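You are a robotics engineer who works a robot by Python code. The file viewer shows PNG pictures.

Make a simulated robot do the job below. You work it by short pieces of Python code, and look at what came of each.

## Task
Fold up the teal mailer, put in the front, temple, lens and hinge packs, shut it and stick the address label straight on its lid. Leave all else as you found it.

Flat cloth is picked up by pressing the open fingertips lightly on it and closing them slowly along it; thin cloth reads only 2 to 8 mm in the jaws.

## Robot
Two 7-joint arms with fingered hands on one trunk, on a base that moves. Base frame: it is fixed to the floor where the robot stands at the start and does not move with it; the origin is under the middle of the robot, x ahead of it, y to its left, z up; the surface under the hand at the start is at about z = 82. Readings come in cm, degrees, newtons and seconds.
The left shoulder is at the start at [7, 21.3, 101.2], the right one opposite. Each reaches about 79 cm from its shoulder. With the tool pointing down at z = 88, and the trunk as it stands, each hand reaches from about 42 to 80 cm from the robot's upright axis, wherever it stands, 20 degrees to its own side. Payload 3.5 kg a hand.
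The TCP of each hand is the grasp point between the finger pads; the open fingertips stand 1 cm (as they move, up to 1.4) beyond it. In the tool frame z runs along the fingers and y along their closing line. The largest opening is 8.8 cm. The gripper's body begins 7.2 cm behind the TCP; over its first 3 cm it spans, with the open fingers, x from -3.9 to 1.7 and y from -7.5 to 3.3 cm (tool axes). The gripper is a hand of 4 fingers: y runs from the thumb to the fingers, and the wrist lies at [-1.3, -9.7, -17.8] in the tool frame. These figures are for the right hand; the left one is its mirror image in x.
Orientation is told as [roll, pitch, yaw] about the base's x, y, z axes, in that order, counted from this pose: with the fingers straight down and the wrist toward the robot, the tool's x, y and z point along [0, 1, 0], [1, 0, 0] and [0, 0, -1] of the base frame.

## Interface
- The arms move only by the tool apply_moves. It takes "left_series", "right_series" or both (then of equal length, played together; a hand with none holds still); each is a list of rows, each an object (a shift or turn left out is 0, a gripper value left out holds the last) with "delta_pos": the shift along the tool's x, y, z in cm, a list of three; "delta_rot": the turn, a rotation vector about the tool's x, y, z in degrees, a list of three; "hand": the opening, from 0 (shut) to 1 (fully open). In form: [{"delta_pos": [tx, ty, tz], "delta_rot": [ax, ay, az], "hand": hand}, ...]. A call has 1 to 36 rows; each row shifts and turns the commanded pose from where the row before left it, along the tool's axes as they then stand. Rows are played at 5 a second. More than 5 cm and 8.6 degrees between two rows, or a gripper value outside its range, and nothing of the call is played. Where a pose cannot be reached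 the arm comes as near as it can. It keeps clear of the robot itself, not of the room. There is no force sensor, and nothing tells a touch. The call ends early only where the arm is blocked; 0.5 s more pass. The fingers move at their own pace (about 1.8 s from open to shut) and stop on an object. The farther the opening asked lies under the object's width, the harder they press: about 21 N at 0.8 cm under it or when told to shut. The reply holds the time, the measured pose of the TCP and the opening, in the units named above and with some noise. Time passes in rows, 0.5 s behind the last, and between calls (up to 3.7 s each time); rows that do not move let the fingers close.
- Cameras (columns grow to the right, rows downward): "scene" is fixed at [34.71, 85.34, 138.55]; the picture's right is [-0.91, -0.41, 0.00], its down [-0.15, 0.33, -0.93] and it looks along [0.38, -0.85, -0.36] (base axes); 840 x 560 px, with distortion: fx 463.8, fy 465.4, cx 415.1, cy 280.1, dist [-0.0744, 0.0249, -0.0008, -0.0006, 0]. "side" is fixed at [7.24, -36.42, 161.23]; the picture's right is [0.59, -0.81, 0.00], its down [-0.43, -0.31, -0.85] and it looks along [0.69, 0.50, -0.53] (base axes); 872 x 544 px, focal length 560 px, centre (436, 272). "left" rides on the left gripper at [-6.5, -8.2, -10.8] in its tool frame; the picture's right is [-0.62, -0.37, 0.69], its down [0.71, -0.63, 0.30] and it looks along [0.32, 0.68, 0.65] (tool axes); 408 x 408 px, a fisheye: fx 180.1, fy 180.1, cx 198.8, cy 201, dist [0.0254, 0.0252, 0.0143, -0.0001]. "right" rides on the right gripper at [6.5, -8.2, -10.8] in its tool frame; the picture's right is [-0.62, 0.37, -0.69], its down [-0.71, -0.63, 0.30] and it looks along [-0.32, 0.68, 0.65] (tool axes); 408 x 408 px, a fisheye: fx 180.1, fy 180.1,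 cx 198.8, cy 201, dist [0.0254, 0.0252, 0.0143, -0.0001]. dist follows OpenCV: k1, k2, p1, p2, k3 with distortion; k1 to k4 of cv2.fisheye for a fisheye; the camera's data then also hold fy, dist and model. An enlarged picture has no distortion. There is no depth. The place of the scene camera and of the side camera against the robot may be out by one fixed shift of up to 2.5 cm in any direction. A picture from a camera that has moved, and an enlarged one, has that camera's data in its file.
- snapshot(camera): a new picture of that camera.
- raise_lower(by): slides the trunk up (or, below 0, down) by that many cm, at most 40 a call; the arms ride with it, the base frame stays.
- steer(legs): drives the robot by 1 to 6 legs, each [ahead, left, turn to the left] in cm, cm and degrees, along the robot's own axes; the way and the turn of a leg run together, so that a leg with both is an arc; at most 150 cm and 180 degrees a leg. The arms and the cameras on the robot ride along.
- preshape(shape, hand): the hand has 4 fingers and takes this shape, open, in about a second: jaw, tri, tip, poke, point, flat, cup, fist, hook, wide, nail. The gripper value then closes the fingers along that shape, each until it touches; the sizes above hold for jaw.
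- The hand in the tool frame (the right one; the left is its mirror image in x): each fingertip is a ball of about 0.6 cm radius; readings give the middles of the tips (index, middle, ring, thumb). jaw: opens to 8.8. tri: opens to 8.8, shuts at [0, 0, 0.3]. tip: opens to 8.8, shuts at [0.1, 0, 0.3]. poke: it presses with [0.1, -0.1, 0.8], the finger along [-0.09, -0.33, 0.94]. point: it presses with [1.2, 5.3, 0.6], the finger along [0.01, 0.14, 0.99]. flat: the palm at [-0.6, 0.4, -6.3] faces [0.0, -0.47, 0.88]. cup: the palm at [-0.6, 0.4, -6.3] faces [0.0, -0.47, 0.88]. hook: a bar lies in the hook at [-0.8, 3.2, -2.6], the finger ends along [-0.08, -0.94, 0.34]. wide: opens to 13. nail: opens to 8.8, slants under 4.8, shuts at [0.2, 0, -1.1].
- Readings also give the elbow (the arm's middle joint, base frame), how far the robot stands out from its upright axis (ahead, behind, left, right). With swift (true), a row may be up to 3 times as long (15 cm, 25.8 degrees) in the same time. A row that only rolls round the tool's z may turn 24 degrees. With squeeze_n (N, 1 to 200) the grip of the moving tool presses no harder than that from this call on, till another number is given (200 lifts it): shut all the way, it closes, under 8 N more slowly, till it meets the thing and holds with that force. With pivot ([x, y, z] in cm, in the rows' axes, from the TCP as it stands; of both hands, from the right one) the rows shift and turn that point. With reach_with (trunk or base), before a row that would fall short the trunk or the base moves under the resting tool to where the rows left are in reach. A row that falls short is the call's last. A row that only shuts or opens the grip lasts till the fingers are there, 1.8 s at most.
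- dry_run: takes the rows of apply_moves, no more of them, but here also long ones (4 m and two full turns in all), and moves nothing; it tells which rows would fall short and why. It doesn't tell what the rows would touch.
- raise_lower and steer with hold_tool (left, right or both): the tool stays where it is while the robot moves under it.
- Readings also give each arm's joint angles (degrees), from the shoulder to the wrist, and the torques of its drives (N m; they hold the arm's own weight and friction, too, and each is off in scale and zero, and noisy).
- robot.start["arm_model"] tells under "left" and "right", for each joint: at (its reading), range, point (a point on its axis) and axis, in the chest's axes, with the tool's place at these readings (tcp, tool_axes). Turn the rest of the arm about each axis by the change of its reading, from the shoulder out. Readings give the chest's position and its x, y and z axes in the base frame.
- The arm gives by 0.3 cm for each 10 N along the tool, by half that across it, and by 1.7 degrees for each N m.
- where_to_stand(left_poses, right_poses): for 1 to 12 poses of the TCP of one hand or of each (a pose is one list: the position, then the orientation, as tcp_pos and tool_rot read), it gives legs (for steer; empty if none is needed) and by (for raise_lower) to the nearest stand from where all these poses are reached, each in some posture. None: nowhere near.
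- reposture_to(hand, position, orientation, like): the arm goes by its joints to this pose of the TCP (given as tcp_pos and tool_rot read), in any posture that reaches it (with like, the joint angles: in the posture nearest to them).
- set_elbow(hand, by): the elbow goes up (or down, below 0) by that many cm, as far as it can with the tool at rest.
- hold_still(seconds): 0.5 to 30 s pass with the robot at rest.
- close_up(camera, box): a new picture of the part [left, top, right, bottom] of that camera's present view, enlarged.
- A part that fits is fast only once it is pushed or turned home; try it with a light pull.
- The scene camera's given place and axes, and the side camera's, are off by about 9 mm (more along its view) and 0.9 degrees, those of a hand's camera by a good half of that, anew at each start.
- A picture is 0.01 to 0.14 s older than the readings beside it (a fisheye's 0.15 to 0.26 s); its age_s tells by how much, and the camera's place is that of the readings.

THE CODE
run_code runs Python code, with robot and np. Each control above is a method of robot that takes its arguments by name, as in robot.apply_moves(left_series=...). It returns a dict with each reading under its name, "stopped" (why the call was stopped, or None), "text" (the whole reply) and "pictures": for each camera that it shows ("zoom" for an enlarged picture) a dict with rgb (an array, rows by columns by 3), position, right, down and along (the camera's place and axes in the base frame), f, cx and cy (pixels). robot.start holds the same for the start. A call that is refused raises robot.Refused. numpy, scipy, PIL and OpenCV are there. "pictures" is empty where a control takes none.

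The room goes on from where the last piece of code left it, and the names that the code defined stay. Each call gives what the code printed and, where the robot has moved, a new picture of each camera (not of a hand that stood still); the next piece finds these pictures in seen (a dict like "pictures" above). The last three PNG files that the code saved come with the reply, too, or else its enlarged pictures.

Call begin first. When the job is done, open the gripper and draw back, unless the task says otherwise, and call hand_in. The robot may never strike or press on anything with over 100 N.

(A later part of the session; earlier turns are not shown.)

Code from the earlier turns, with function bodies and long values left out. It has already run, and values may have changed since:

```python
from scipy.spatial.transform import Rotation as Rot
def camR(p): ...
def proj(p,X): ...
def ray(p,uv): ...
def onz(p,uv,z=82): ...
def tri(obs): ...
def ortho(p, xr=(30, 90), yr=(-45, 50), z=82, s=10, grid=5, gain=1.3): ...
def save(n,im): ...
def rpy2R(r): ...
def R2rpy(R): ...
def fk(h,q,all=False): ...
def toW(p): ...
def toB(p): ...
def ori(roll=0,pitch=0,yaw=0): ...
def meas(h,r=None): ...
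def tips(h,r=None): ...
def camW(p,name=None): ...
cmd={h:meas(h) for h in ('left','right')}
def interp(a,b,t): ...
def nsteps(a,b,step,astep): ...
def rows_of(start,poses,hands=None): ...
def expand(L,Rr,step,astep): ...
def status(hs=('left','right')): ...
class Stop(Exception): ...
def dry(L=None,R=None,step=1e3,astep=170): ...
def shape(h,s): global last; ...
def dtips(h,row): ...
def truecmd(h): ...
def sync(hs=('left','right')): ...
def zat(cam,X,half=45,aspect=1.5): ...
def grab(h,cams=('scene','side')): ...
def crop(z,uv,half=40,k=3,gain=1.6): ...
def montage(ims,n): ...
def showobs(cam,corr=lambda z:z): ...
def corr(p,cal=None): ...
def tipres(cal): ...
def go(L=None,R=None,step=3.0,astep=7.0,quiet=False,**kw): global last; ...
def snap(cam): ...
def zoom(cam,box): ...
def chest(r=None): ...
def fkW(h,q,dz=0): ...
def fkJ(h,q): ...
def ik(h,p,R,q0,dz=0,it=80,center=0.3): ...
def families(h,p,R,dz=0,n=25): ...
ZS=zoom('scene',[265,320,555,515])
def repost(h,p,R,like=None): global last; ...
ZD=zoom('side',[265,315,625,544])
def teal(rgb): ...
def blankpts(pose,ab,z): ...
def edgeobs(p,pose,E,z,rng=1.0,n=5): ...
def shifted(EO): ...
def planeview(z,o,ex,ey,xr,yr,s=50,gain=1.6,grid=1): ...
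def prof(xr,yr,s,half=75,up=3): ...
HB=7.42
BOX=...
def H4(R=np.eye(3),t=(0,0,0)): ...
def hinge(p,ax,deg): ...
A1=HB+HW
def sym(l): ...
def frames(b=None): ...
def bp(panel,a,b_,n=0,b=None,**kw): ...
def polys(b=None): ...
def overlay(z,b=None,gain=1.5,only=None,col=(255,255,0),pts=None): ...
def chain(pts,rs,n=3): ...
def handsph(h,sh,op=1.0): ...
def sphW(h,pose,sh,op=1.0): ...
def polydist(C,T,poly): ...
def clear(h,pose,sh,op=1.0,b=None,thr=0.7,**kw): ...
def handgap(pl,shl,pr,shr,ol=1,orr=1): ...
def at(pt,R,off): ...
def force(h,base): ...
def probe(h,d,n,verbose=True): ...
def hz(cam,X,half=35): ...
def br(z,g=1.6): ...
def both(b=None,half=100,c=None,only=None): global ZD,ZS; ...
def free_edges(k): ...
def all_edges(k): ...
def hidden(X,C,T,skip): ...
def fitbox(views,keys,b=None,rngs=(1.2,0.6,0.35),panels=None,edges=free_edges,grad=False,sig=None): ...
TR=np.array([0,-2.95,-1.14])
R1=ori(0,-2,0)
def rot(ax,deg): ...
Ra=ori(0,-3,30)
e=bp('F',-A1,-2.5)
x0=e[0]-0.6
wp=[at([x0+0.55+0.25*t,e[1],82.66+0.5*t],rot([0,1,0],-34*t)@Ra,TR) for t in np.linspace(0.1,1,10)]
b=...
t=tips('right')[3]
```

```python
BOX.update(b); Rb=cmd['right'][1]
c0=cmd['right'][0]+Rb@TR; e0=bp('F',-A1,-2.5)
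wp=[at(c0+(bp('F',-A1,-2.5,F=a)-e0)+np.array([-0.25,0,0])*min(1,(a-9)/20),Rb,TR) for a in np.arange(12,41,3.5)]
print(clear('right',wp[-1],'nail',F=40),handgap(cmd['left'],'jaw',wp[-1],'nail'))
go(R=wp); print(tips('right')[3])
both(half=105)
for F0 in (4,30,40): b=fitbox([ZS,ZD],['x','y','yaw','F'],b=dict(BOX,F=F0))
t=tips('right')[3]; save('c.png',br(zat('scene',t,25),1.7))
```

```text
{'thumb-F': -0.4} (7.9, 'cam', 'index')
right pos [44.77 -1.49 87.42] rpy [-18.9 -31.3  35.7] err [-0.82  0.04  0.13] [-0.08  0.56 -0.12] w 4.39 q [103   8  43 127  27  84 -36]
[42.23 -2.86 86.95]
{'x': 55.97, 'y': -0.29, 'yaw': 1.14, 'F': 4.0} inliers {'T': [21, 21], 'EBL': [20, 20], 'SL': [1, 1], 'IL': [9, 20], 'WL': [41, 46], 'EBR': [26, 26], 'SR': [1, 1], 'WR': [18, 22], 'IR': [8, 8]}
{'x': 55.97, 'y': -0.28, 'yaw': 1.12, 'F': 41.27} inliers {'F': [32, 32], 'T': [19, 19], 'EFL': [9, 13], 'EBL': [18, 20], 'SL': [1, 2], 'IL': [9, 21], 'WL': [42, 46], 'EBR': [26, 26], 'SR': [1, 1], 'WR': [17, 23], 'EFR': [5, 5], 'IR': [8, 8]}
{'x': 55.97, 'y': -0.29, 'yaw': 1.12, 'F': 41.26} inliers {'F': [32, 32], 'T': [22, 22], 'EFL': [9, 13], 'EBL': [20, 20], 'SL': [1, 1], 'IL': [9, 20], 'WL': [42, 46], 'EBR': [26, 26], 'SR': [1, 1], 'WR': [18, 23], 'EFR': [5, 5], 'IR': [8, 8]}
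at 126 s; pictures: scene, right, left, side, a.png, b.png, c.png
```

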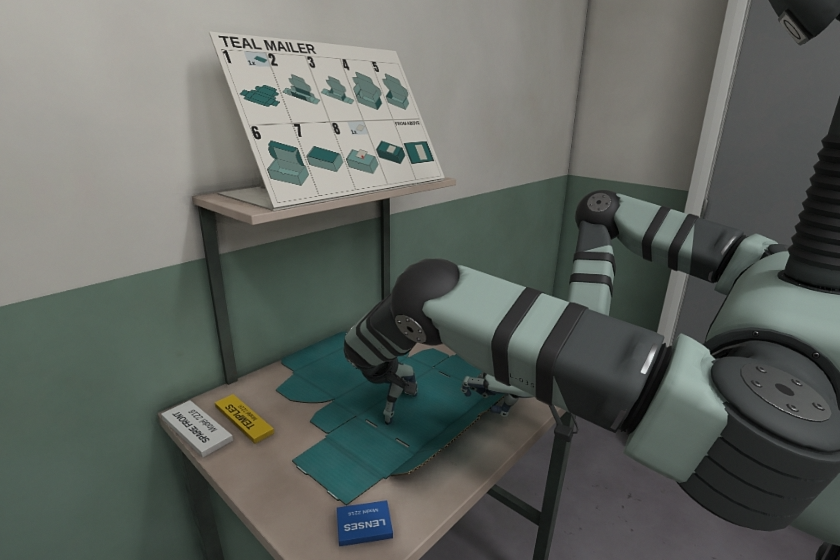

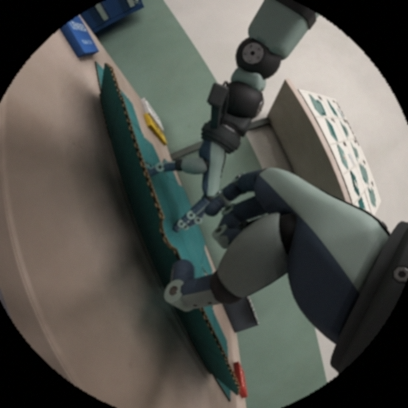

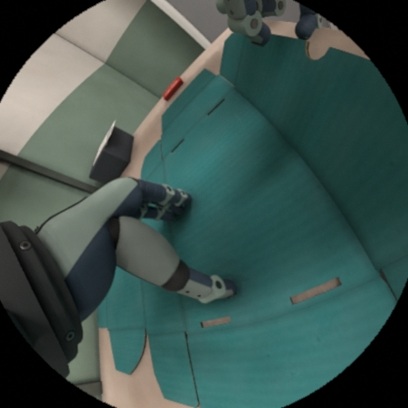

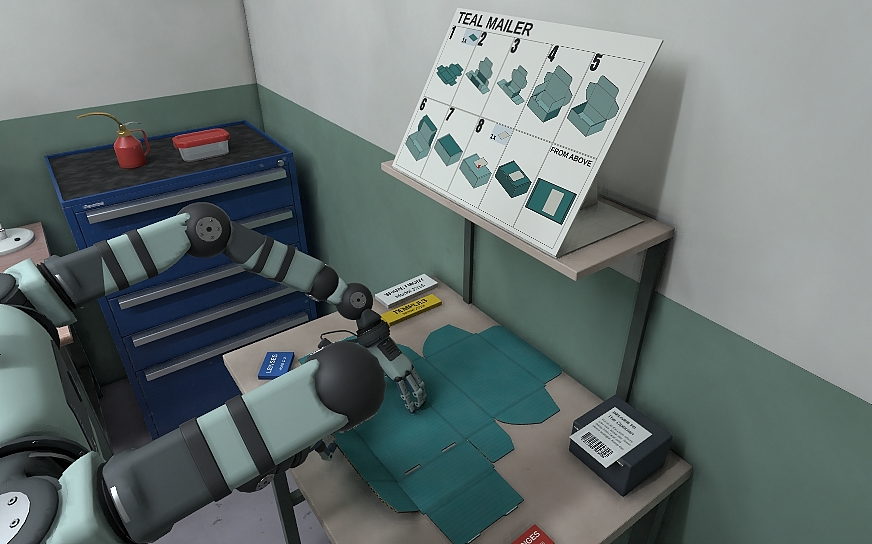

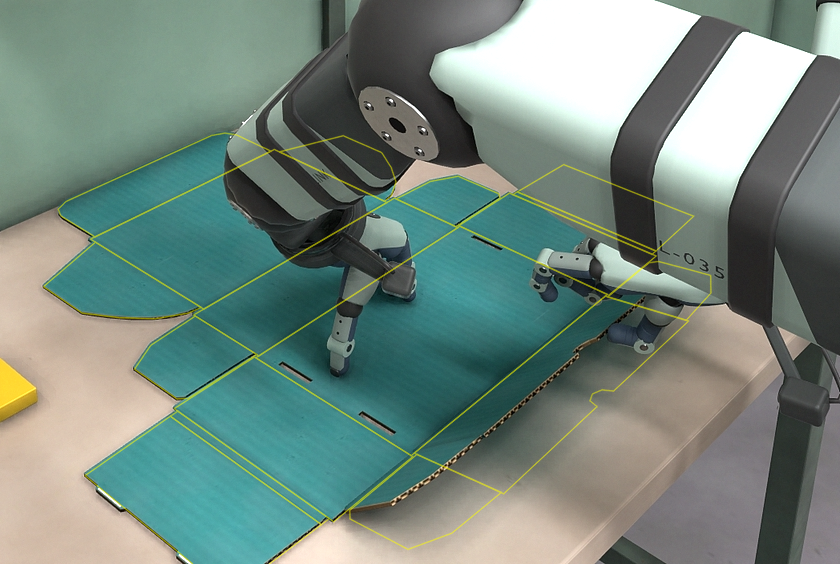

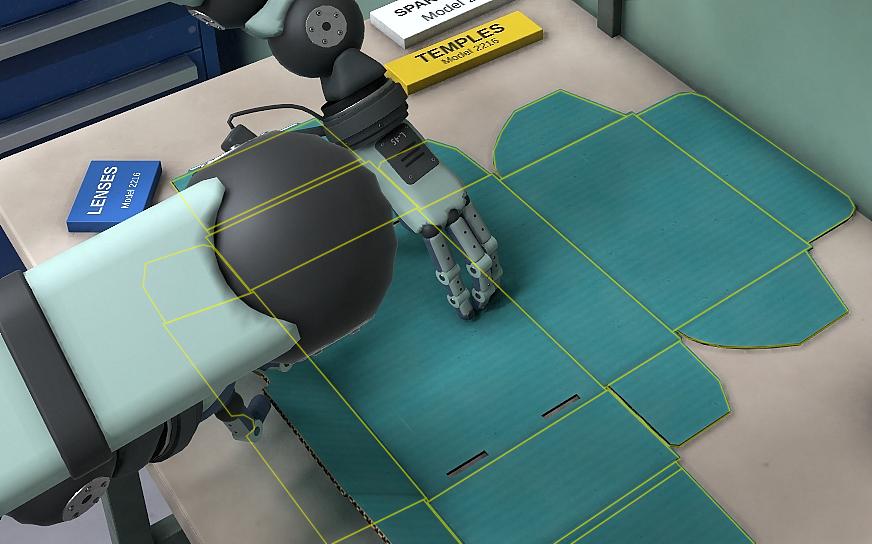

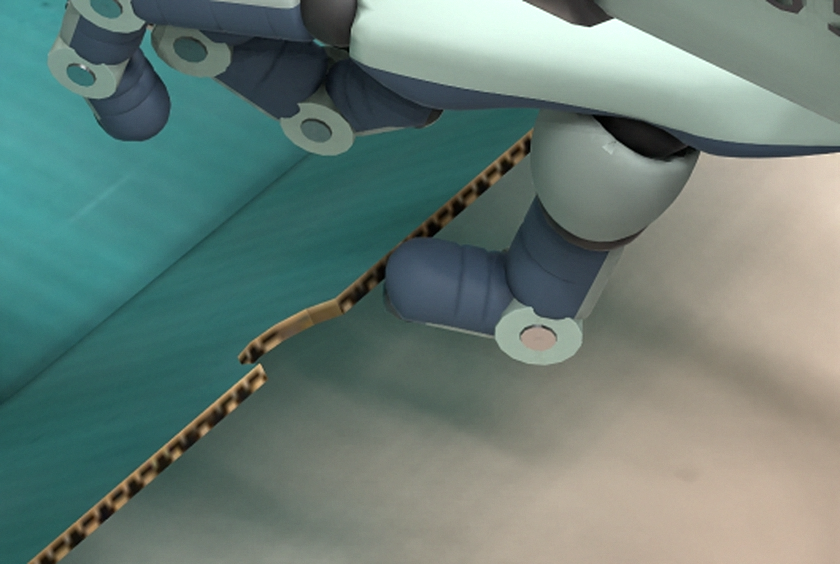

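```python
BOX.update(b); print('mine',cmd['right'][0],'true',truecmd('right')[0],'left mine',cmd['left'][0],truecmd('left')[0]); sync()
go(R=[(cmd['right'][0]+[-1.2,0,-0.8],None),(cmd['right'][0]+[-3.5,0,-1.5],None)],step=0.6)
last=robot.hold_still(seconds=2)
both(half=105)
for F0 in (10,20,30,40): b=fitbox([ZS,ZD],['x','y','yaw','F'],b=dict(BOX,F=F0))
```

```text
mine [45.59 -1.53 87.29] true [45.56 -1.63 87.21] left mine [58.5  4.  82.1] [58.52  3.92 82.16]
right pos [42.23 -1.61 85.65] rpy [-19.3 -31.8  36. ] err [ 0.18 -0.   -0.06] [-0.    0.01 -0.03] w 4.43 q [ 98   7  42 129  26  92 -37]
{'x': 55.96, 'y': -0.3, 'yaw': 1.12, 'F': 25.35} inliers {'F': [28, 28], 'T': [20, 20], 'EFL': [14, 15], 'EBL': [18, 19], 'IL': [12, 30], 'WL': [41, 46], 'EBR': [26, 26], 'SR': [1, 1], 'WR': [20, 25], 'EFR': [2, 2], 'IR': [8, 8]}
{'x': 55.97, 'y': -0.3, 'yaw': 1.12, 'F': 25.33} inliers {'F': [28, 28], 'T': [20, 20], 'EFL': [14, 15], 'EBL': [20, 20], 'IL': [15, 30], 'WL': [42, 46], 'EBR': [26, 26], 'SR': [1, 1], 'WR': [20, 25], 'EFR': [2, 2], 'IR': [8, 8]}
{'x': 55.97, 'y': -0.3, 'yaw': 1.12, 'F': 25.34} inliers {'F': [28, 28], 'T': [20, 20], 'EFL': [14, 15], 'EBL': [20, 20], 'IL': [15, 31], 'WL': [42, 46], 'EBR': [26, 26], 'SR': [1, 1], 'WR': [20, 25], 'EFR': [2, 2], 'IR': [8, 8]}
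{'x': 55.97, 'y': -0.3, 'yaw': 1.13, 'F': 25.34} inliers {'F': [28, 28], 'T': [20, 20], 'EFL': [14, 15], 'EBL': [20, 20], 'IL': [16, 31], 'WL': [41, 46], 'EBR': [26, 26], 'SR': [1, 1], 'WR': [20, 25], 'EFR': [2, 2], 'IR': [8, 8]}
at 135 s; pictures: scene, right, side, a.png, b.png
```

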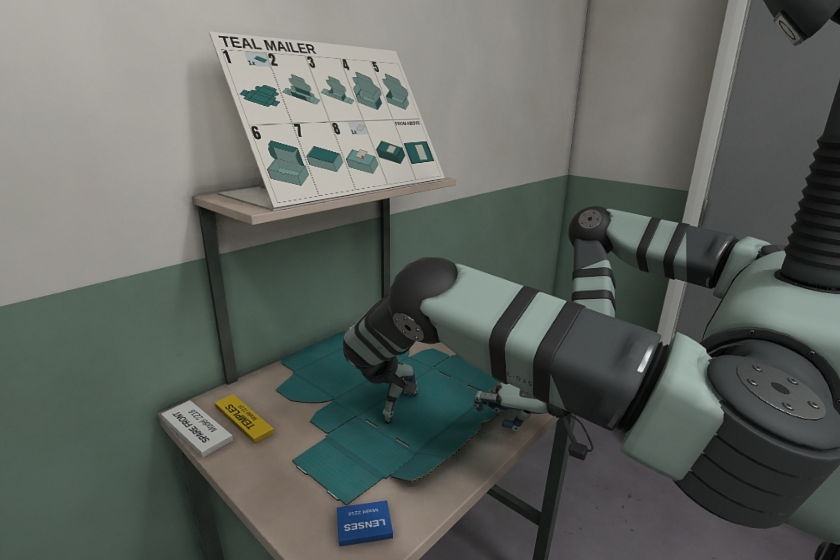

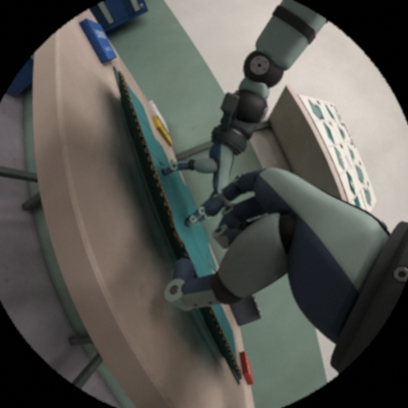

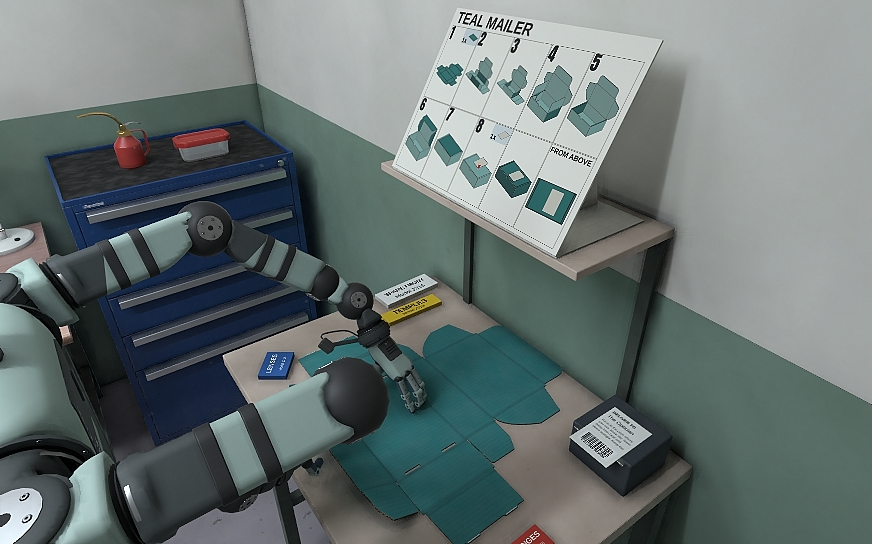

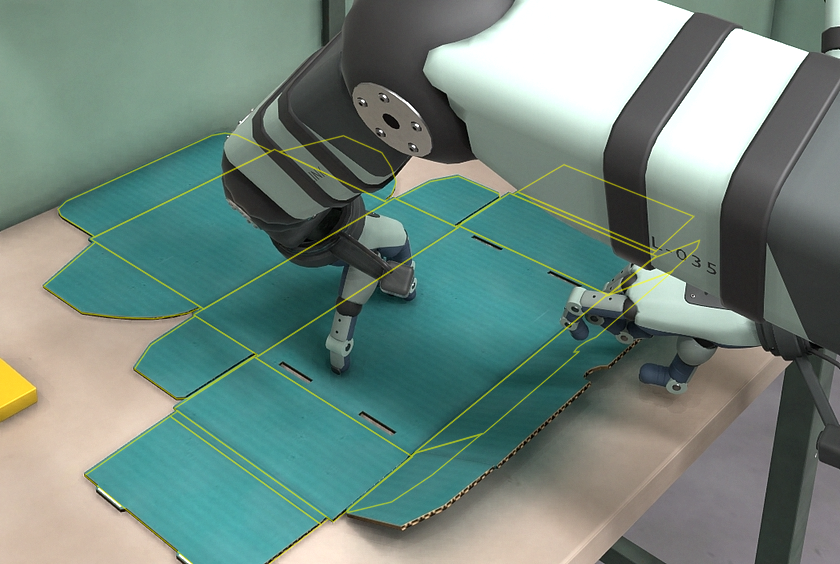

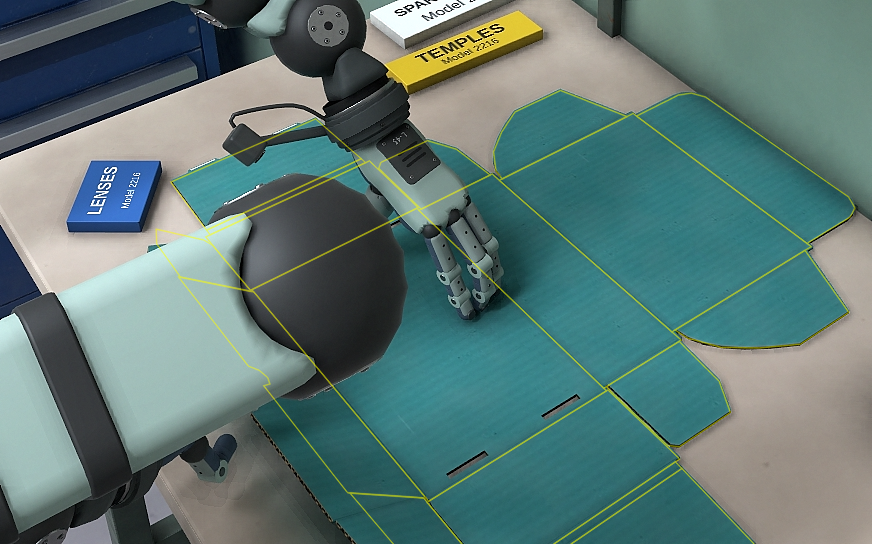

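```python
BOX.update(b)
def Rfor(a): return rot([0,1,0],np.interp(a,[25,90,130],[-30,-5,10]))@ori(0,-3,25)
def fw(a,bb=-3.5,rr=6.3,n=-0.7): return at(bp('F',-HB-rr,bb,n,F=a),Rfor(a),TR)
for a in (25,45,70,90,110,125): print(a,clear('right',fw(a),'nail',F=a,thr=0.3),handgap(cmd['left'],'jaw',fw(a),'nail'),clear('left',meas('left'),'jaw',F=a,thr=1.0))
path=[at(bp('F',-HB-8.6,-3.5,-1.0,F=25),Rfor(25),TR),at(bp('F',-HB-6.3,-3.5,-1.0,F=25),Rfor(25),TR)]+[fw(a) for a in np.arange(25,111,5)]
print(dry(R=path).split('\n')[0])
go(R=path,step=0.8)
both(half=105,b=dict(BOX,F=110))
b=fitbox([ZS,ZD],['x','y','yaw','F'],b=dict(BOX,F=110))
go(R=[fw(a) for a in (100,90,80,70,62)],step=1)
last=robot.hold_still(seconds=1)
both(half=105,b=dict(BOX,F=88))
for F0 in (75,90): b=fitbox([ZS,ZD],['x','y','yaw','F'],b=dict(BOX,F=F0))
```

```text
25 {'thumb-F': -0.1} (9.6, 'cam', 'index') {'index-base': 0.0, 'mid-base': 0.1, 'ring f-base': 0.1, 'thumb-base': -0.1, 'ring f-B': 0.7, 'index-table': 0.2, 'mid-table': 0.2, 'ring f-table': 0.2, 'thumb-table': 0.1}
45 {'thumb-F': -0.1} (8.4, 'palm', 'index') {'index-base': 0.0, 'mid-base': 0.1, 'ring f-base': 0.1, 'thumb-base': -0.1, 'ring f-B': 0.7, 'index-table': 0.2, 'mid-table': 0.2, 'ring f-table': 0.2, 'thumb-table': 0.1}
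70 {'thumb-F': -0.1} (6.0, 'palm', 'index') {'index-base': 0.0, 'mid-base': 0.1, 'ring f-base': 0.1, 'thumb-base': -0.1, 'ring f-B': 0.7, 'index-table': 0.2, 'mid-table': 0.2, 'ring f-table': 0.2, 'thumb-table': 0.1}
90 {'thumb-F': -0.1} (3.9, 'palm', 'index') {'index-base': 0.0, 'mid-base': 0.1, 'ring f-base': 0.1, 'thumb-base': -0.1, 'ring f-B': 0.7, 'index-table': 0.2, 'mid-table': 0.2, 'ring f-table': 0.2, 'thumb-table': 0.1}
110 {'thumb-F': -0.1} (1.7, 'palm', 'index') {'index-base': 0.0, 'mid-base': 0.1, 'ring f-base': 0.1, 'thumb-base': -0.1, 'ring f-B': 0.7, 'index-table': 0.2, 'mid-table': 0.2, 'ring f-table': 0.2, 'thumb-table': 0.1}
125 {'thumb-F': -0.1} (0.6, 'index', 'index') {'index-base': 0.0, 'mid-base': 0.1, 'ring f-base': 0.1, 'thumb-base': -0.1, 'ring f-B': 0.7, 'index-table': 0.2, 'mid-table': 0.2, 'ring f-table': 0.2, 'thumb-table': 0.1}
every row is in reach
right pos [52.61 -2.6  87.37] rpy [ 1.1 -0.8 25. ] err [-0.18  0.05  0.02] [ 0.07 -0.04  0.04] w 4.48 q [100  22  66 101  44  24 -40]
{'x': 55.98, 'y': -0.28, 'yaw': 1.1, 'F': 109.48} inliers {'T': [20, 20], 'EFL': [21, 21], 'EBL': [16, 20], 'SL': [0, 14], 'IL': [10, 27], 'WL': [39, 46], 'EFR': [19, 19], 'EBR': [20, 20], 'SR': [0, 11], 'WR': [24, 24], 'IR': [8, 8]}
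right pos [48.07 -2.73 87.17] rpy [ -6.9 -17.3  26.3] err [ 0.14  0.02 -0.15] [ 0.03 -0.05  0.08] w 4.45 q [ 99  23  60 121  41  58 -36]
{'x': 55.98, 'y': -0.28, 'yaw': 1.09, 'F': 78.13} inliers {'F': [19, 19], 'T': [19, 19], 'EFL': [19, 27], 'EBL': [17, 20], 'SL': [0, 9], 'IL': [10, 26], 'WL': [39, 46], 'EFR': [8, 9], 'EBR': [26, 26], 'SR': [1, 6], 'WR': [23, 27], 'IR': [8, 8]}
{'x': 55.98, 'y': -0.28, 'yaw': 1.09, 'F': 78.14} inliers {'F': [19, 19], 'T': [19, 19], 'EFL': [19, 27], 'EBL': [18, 21], 'SL': [0, 9], 'IL': [10, 26], 'WL': [39, 46], 'EFR': [8, 9], 'EBR': [26, 26], 'SR': [1, 6], 'WR': [23, 27], 'IR': [8, 8]}
at 149 s; pictures: scene, right, side, a.png, b.png
```

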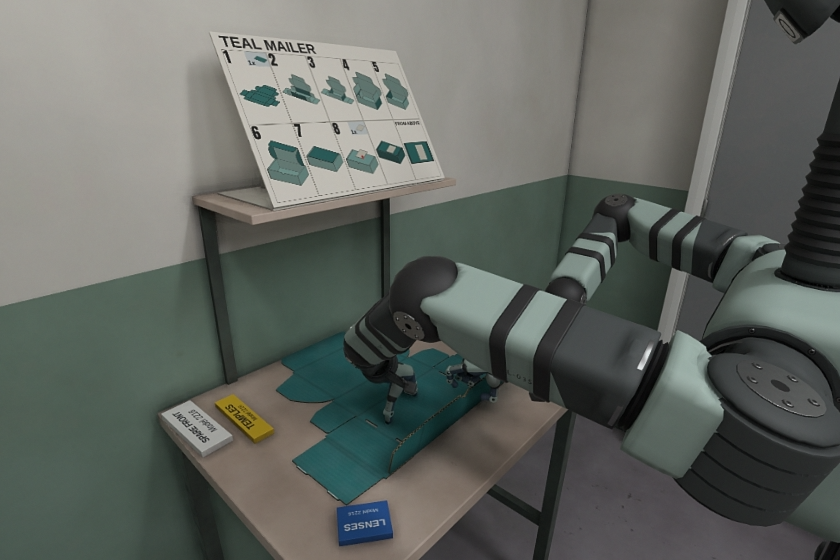

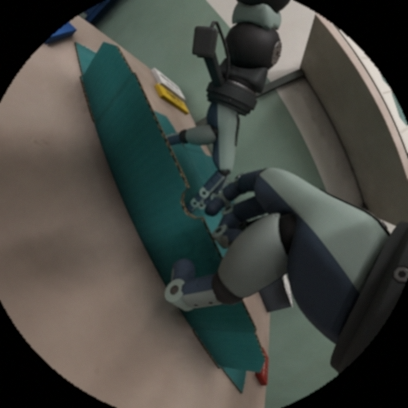

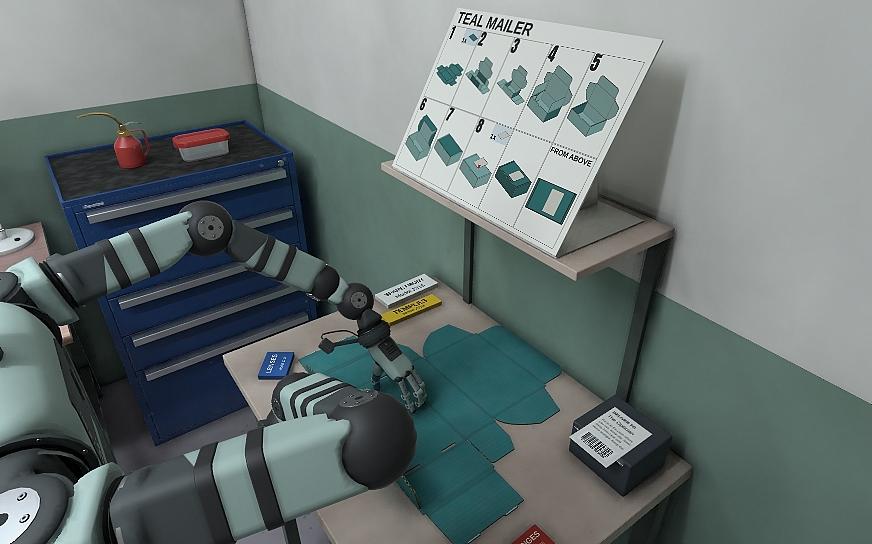

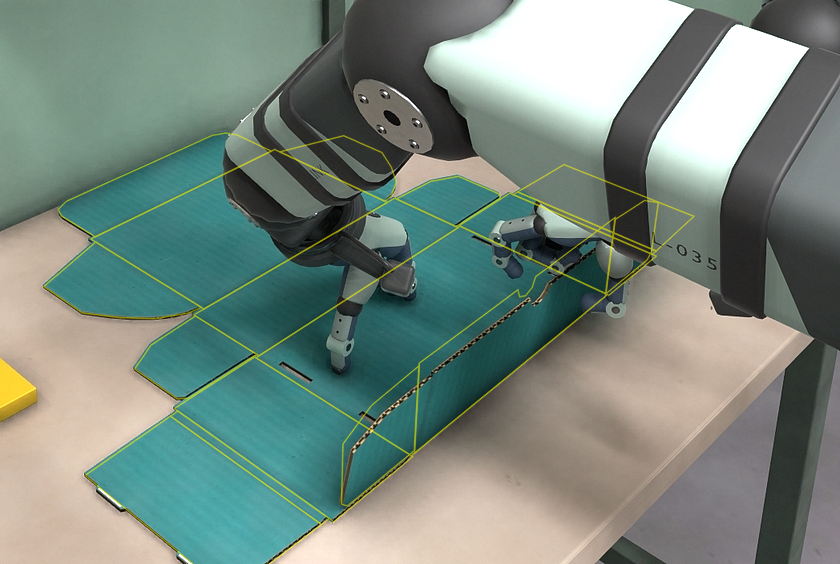

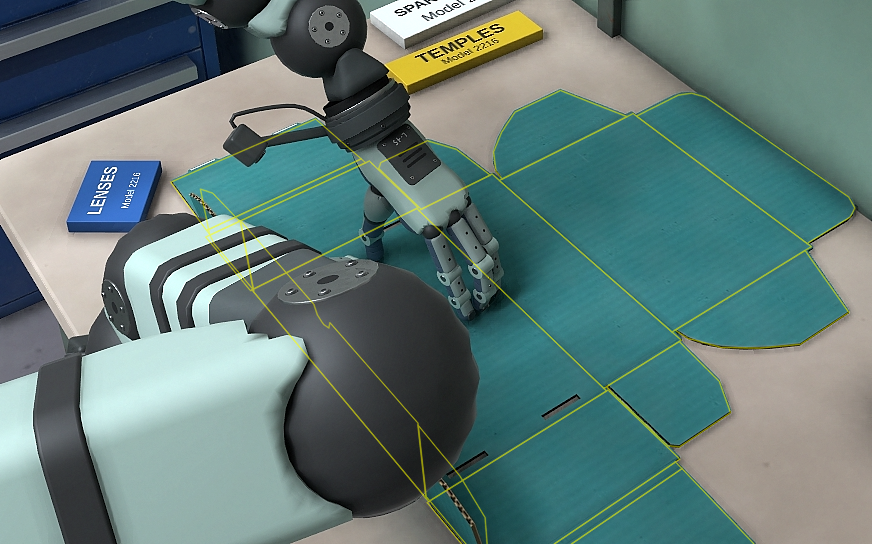

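```python
BOX.update(b)
def fw(a,bb=-6,rr=6.3,n=-0.7): return at(bp('F',-HB-rr,bb,n,F=a),Rfor(a),TR)
print(handgap(cmd['left'],'jaw',fw(124),'nail'),clear('right',fw(124),'nail',F=124,thr=0.3))
go(R=[fw(a) for a in (62,70,80,90,100,108,115,120,124)],step=1)
both(half=105,b=dict(BOX,F=124))
b=fitbox([ZS,ZD],['x','y','yaw','F'],b=dict(BOX,F=124))
go(R=[fw(a) for a in (112,100,90,80,72)],step=1)
last=robot.hold_still(seconds=1)
both(half=105,b=dict(BOX,F=89))
b=fitbox([ZS,ZD],['x','y','yaw','F'],b=dict(BOX,F=89)); BOX.update(b)
```

```text
(2.6, 'index', 'index') {'thumb-F': -0.1}
right pos [54.35 -5.07 86.62] rpy [ 3.3  4.2 25.2] err [0.16 0.02 0.06] [-0.05  0.17  0.17] w 4.45 q [102  23  63  94  42  13 -44]
{'x': 55.98, 'y': -0.3, 'yaw': 1.11, 'F': 109.89} inliers {'T': [20, 20], 'EFL': [14, 14], 'EBL': [21, 21], 'SL': [0, 18], 'IL': [12, 29], 'WL': [43, 46], 'EFR': [10, 10], 'EBR': [21, 21], 'SR': [0, 10], 'WR': [23, 23], 'IR': [8, 8]}
right pos [49.07 -5.19 87.64] rpy [ -5.2 -13.9  25.7] err [ 0.13  0.01 -0.03] [ 0.02 -0.13 -0.07] w 4.47 q [102  28  59 120  37  49 -41]
{'x': 55.97, 'y': -0.28, 'yaw': 1.09, 'F': 92.9} inliers {'F': [16, 16], 'T': [20, 20], 'EFL': [22, 22], 'EBL': [17, 20], 'SL': [0, 9], 'IL': [12, 30], 'WL': [37, 46], 'EFR': [5, 5], 'EBR': [26, 26], 'SR': [0, 2], 'WR': [23, 26], 'IR': [8, 8]}
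at 161 s; pictures: scene, right, side, a.png, b.png
```

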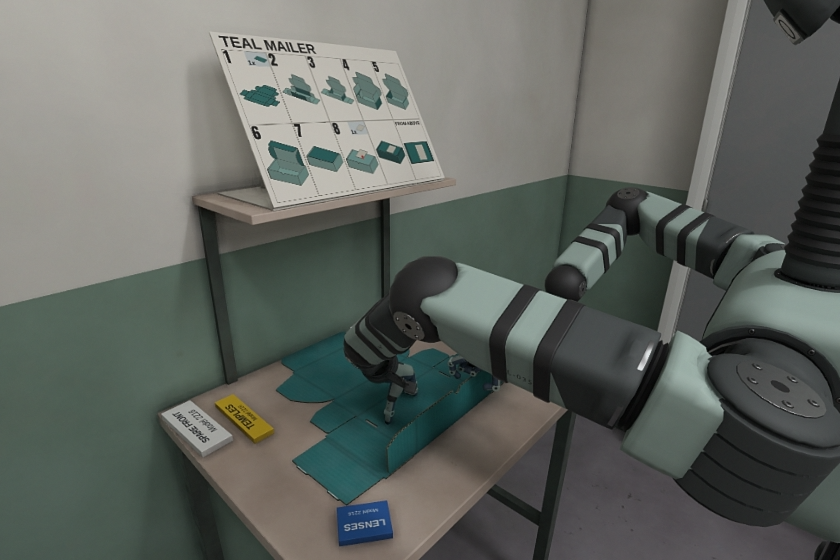

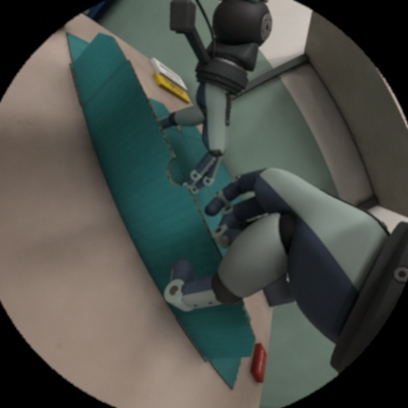

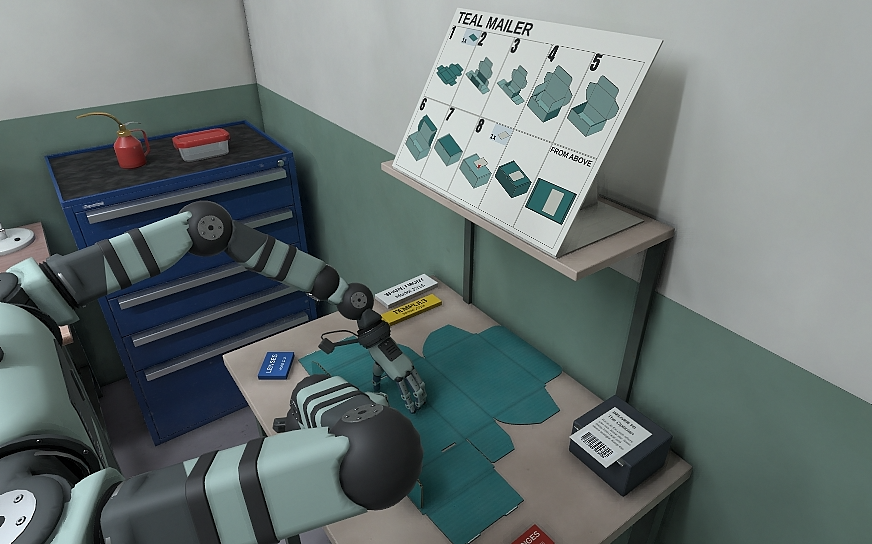

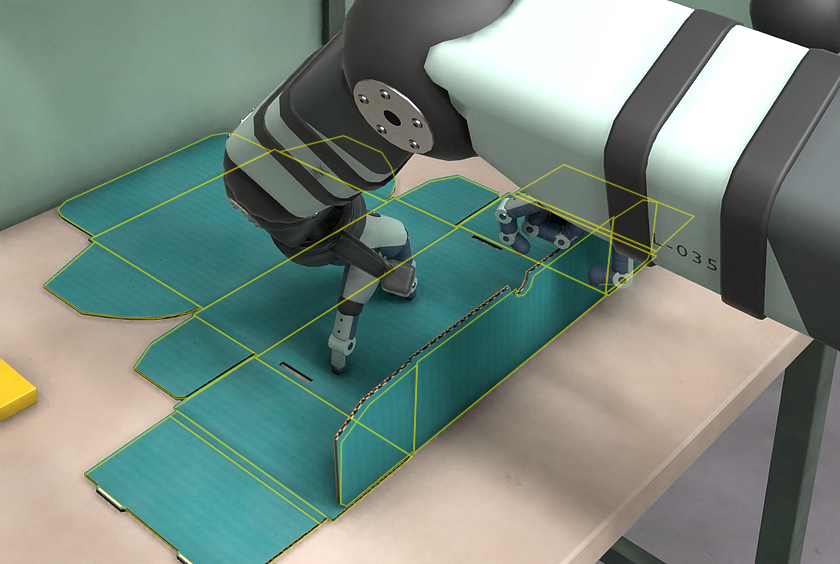

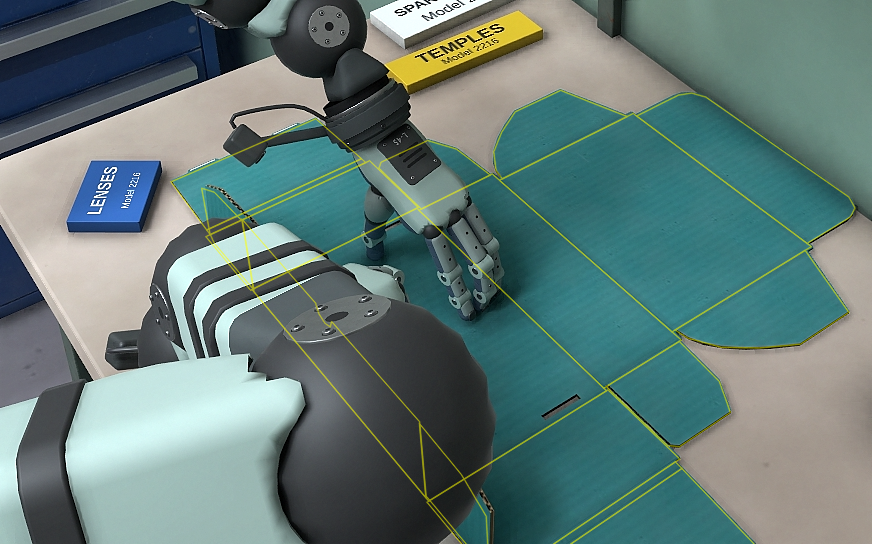

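```python
go(R=[(cmd['right'][0]+[0,0,7],None),([52,-14,100],ori(0,0,45))],L=[(cmd['left'][0]+[0,0,7],None),([54,20,100],ori(0,0,-50))])
def steer(legs,**kw):
    global last
    last=robot.steer(legs=legs,**kw); print(last['stopped'],last['robot x, y, heading'],toW(last['chest position']))
    last=robot.hold_still(seconds=1.0); sync(); status()
steer([[10,0,0]])
shape('right','jaw'); shape('left','nail'); go(L=[(None,None,0.5)],R=[(None,None,1)])
both(half=105); b=fitbox([ZS,ZD],['x','y','yaw','F']); BOX.update(b)
```

```text
left pos [54.08 20.08 99.97] rpy [  0.   -0.2 -50.1] err [ 0.08  0.08 -0.03] [-0.15 -0.13 -0.1 ] w 8.6 q [143  29  11  99  -4 -26 -62]
right pos [ 51.96 -14.11 100.04] rpy [ 0.4  0.  45.2] err [-0.04 -0.11  0.04] [0.28 0.28 0.2 ] w 4.47 q [121  46  64 107  45  -8 -68]
None [19.52, 28.32, -17.8] [  9.79  -0.72 115.11]
left pos [63.76 19.85 99.97] rpy [ -0.1  -0.1 -50.2] err [-0.05 -0.02  0.01] [-0.08  0.16  0.01] w 8.6 q [143  28  11  99  -4 -26 -62]
right pos [ 61.7  -14.26  99.98] rpy [ 0.   0.2 44.7] err [ 0.02 -0.04 -0.1 ] [ 0.04  0.1  -0.13] w 4.47 q [121  46  64 107  45  -8 -68]
right jaw [[0.54, 5.03, 0.21], [-0.96, 4.61, 0.48], [-2.37, 4.14, 0.2], [0.19, -4.85, 0.11]] None
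left nail [[0.0, 4.84, 0.13], [0.67, -0.31, -3.4], [2.1, -0.62, -4.38], [-0.01, -5.03, 0.13]] None
left pos [63.75 19.85 99.97] rpy [ -0.1  -0.1 -50.2] err [-0.06 -0.03  0.01] [-0.08  0.16  0.01] w 4.29 q [143  28  11  99  -4 -26 -62]
right pos [ 61.6  -14.25 100.18] rpy [ 0.   0.2 44.7] err [-0.08 -0.03  0.1 ] [ 0.04  0.1  -0.13] w 8.78 q [121  46  64 107  45  -8 -68]
{'x': 56.01, 'y': -0.27, 'yaw': 1.02, 'F': 92.37} inliers {'F': [36, 36], 'T': [19, 19], 'EFL': [31, 31], 'EBL': [15, 17], 'SL': [10, 19], 'IL': [27, 44], 'WL': [21, 23], 'EFR': [7, 8], 'EBR': [19, 19], 'SR': [1, 10], 'IR': [25, 28], 'WR': [43, 43]}
at 174 s; pictures: scene, right, left, side, a.png, b.png
```

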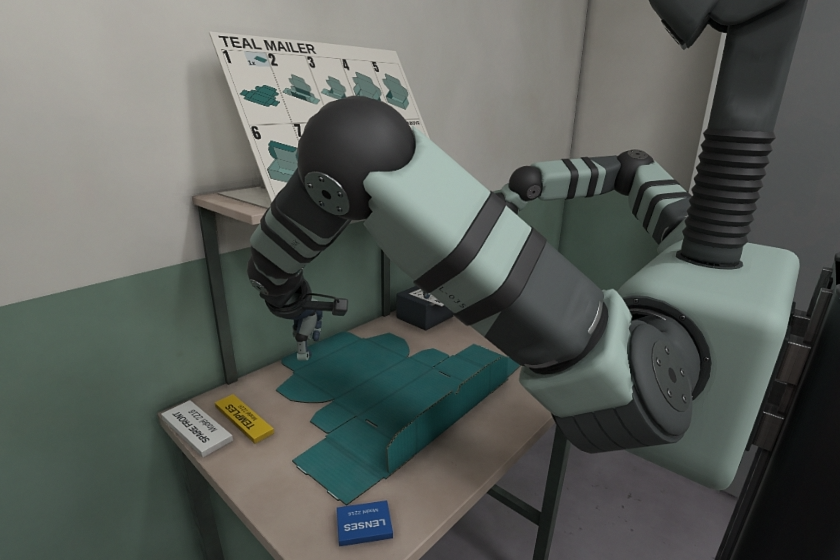

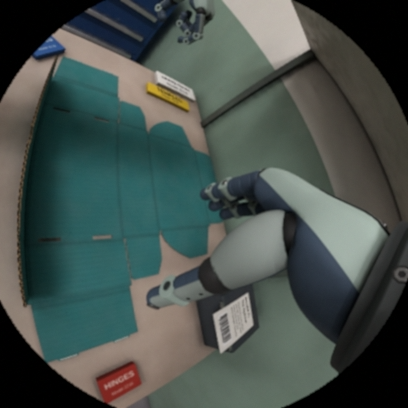

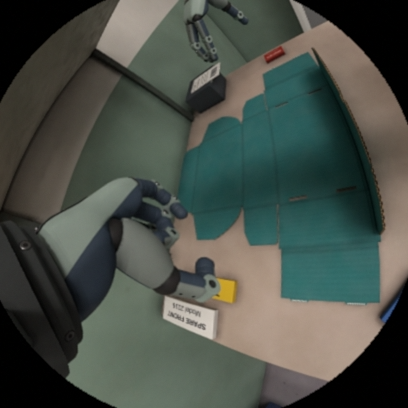

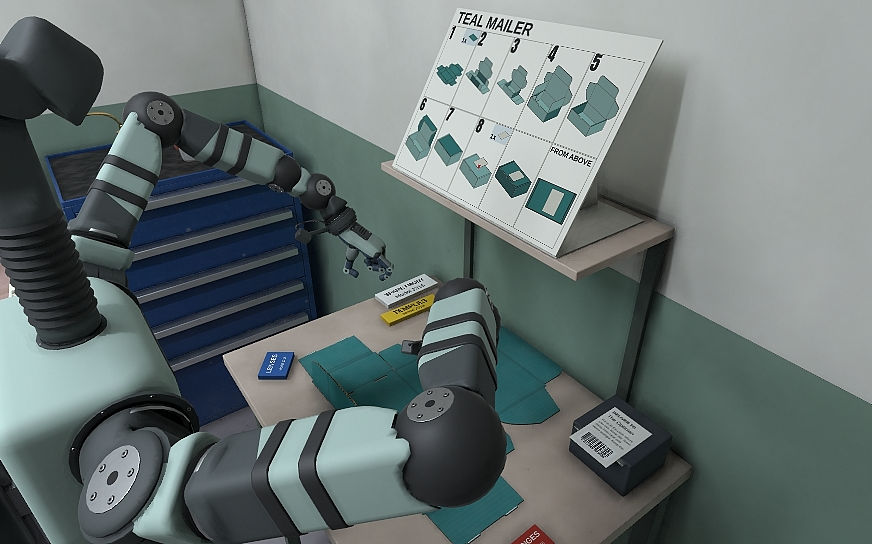

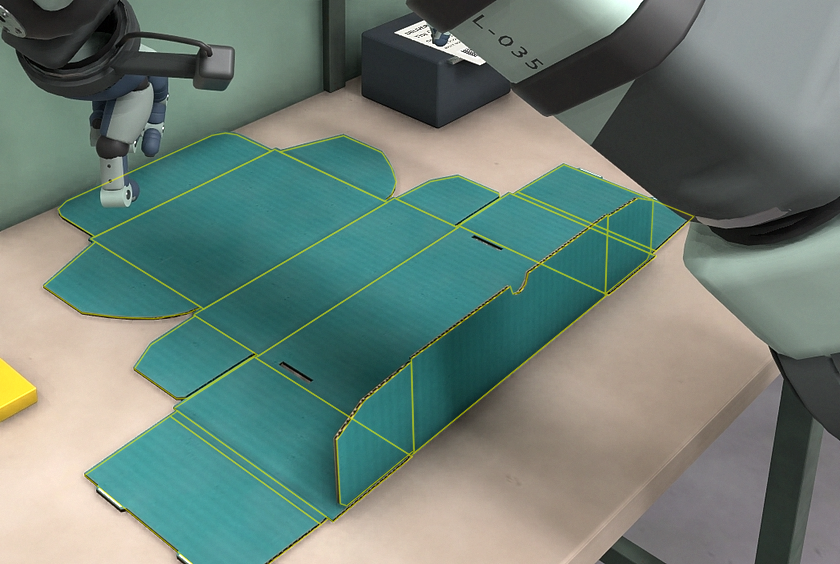

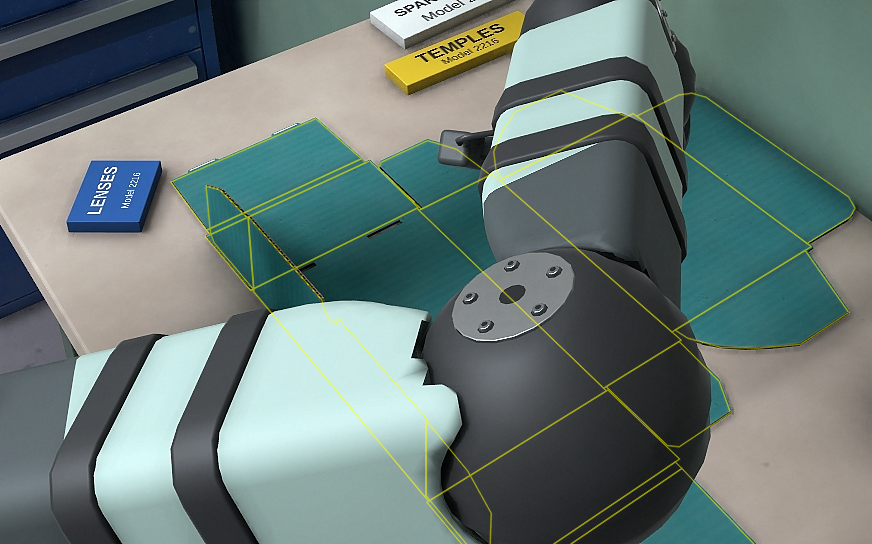

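```python
Rh=ori(0,0,80); ph=np.array([59.2,3.5,83.3])
print(clear('right',(ph,Rh),'jaw',thr=0.6), clear('right',(ph,Rh),'jaw',B=70,thr=0.6))
TL=np.array([0.05,-2.85,-1.09]); print(last['left_fingertips'])
e=bp('WL',19.9,16.27); nrm=frames()['WL'][:3,:2]@np.array([-0.51,0.86]); nrm/=np.linalg.norm(nrm); print(e,nrm)
yw=np.degrees(np.arctan2(-nrm[1],-nrm[0])); Ra=ori(0,-5,yw); axr=np.cross([0,0,1],-nrm)
def tp(d,z): return np.r_[(e+nrm*d)[:2],z]
pend=at(tp(0,83.3),rot(axr,-32)@Ra,TL)
print(yw,handgap(at(tp(0,82.7),Ra,TL),'nail',(ph,Rh),'jaw'),handgap(pend,'nail',(ph,Rh),'jaw'),clear('left',pend,'nail',thr=1.5))
print(dry(L=[at(tp(1,82.7),Ra,TL),pend],R=[(ph,Rh),(ph,Rh)]).split('\n')[0])
go(R=[([59.2,0,95],Rh),(ph+[0,0,3],Rh),(ph,Rh)],L=[([66,22,96],Ra),at(tp(1.1,88),Ra,TL),at(tp(1.1,83.6),Ra,TL)])
probe('right',[0,0,-0.45],3)
probe('left',[0,0,-0.33],3)
```

```text
{'index-base': 0.1, 'mid-base': 0.1, 'ring f-base': 0.1, 'thumb-base': 0.2, 'ring f-B': 0.5, 'index-table': 0.3, 'mid-table': 0.3, 'ring f-table': 0.3, 'thumb-table': 0.4} {'index-base': 0.1, 'mid-base': 0.1, 'ring f-base': 0.1, 'thumb-base': 0.2, 'ring f-B': 0.5, 'index-table': 0.3, 'mid-table': 0.3, 'ring f-table': 0.3, 'thumb-table': 0.4}
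[[-0.21, 2.84, -1.05], [0.69, -0.3, -3.97], [2.09, -0.64, -4.57], [0.0, -2.76, -1.14]]
[75.62 16.36 82.29] [-0.53  0.85  0.  ]
-58.308857566017345 (10.3, 'cam', 'ring f') (12.0, 'cam', 'mid') {'thumb-WL': 0.3, 'thumb-table': -0.2}
every row is in reach
left pos [76.55 15.07 82.69] rpy [ -0.   -5.  -58.3] err [ 0.01  0.3  -0.07] [-0.   -0.    0.01] w 4.29 q [ 91  16  28  39 -17 -40 -65]
right pos [59.16  3.5  83.32] rpy [ 0.   0.  79.9] err [-0.04  0.    0.02] [ 0.   0.  -0.1] w 8.78 q [ 96  15  60  86  24 -12 -92]
cmd [59.2   3.5  82.85] err [-0.    0.1   0.21] F [-1. -1.  7.] tipz [82.91 82.81 83.19 82.92] df [0. 0. 0. 0.]
cmd [59.2  3.5 82.4] err [0.06 0.03 0.74] F [-1. -2. 12.] tipz [83.03 82.93 83.32 82.95] df [0.   0.   0.   0.19]
cmd [59.2   3.5  81.95] err [0.07 0.23 1.14] F [-3. -4. 21.] tipz [83.03 82.9  83.31 82.82] df [0.   0.16 0.   0.19]
cmd [76.54 14.77 82.43] err [-0.16  0.23  0.07] F [ 1. -0. -1.] tipz [83.79 86.43 87.01 83.4 ] df [0. 0. 0. 0.]
cmd [76.54 14.77 82.1 ] err [0.02 0.08 0.08] F [ 3. -1. -2.] tipz [83.47 86.11 86.68 83.08] df [0. 0. 0. 0.]
cmd [76.54 14.77 81.77] err [0.   0.06 0.01] F [ 3. -1. -1.] tipz [83.06 85.71 86.29 82.69] df [0. 0. 0. 0.]
at 183 s; pictures: scene, right, left, side
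```

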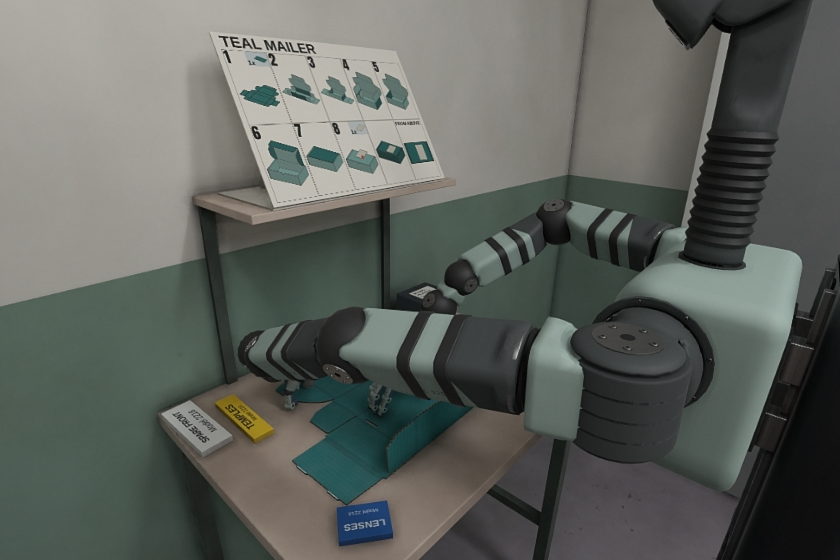

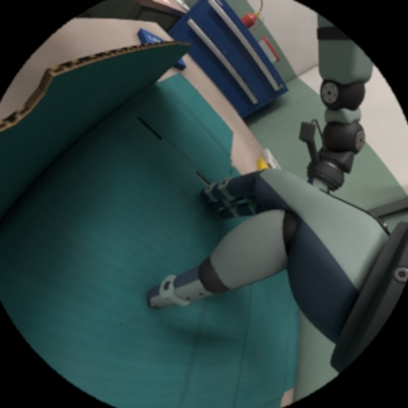

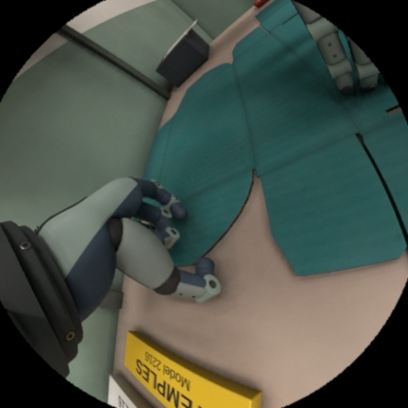

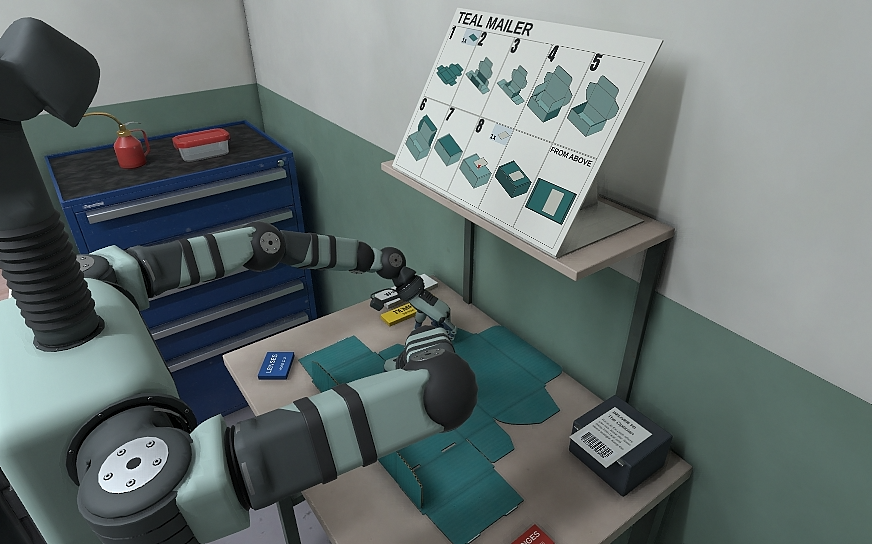

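```python
TL=np.array([0.0,-2.8,-1.12])
go(L=[at(tp(1.1,82.55),Ra,TL),at(tp(0.4,82.55),Ra,TL)],step=0.4)
probe('left',-nrm*0.25,3); print('d',(tips('left')[3]-e)@nrm)
wp=[at(tp(-0.35-0.05*t,82.55+0.75*t),rot(axr,-32*t)@Ra,TL) for t in np.linspace(0.1,1,10)]
go(L=wp); print('d',(tips('left')[3]-e)@nrm,tips('left')[3])
t=tips('left')[3]; save('a.png',br(hz('left',t,60))); save('c.png',br(zat('scene',t,25),1.7))
```

```text
left pos [76.87 14.38 81.85] rpy [  0.3  -4.8 -58.4] err [-0.06  0.14  0.17] [ 0.33 -0.15 -0.07] w 4.46 q [ 86  13  30  31 -16 -43 -65]
cmd [77.06 14.03 81.68] err [-0.01  0.21  0.08] F [-0.  0. -1.] tipz [83.04 85.69 86.27 82.64] df [0. 0. 0. 0.]
cmd [77.19 13.81 81.68] err [0.01 0.25 0.07] F [-1.  2.  0.] tipz [83.03 85.69 86.26 82.71] df [0.   0.   0.   0.14]
cmd [77.32 13.6  81.68] err [0.07 0.35 0.09] F [-1.  2. -1.] tipz [83.05 85.71 86.28 82.73] df [0.   0.   0.   0.14]
d -0.009503825501623287
left pos [77.43 13.86 83.99] rpy [ -0.2 -36.8 -58.2] err [ 0.07  0.33 -0.1 ] [ 0.09  0.24 -0.01] w 4.39 q [ 68  21  61  22 -36 -46 -73]
d -0.11275971357107445 [75.73 16.29 83.07]
at 190 s; pictures: scene, right, left, side, a.png, c.png
```

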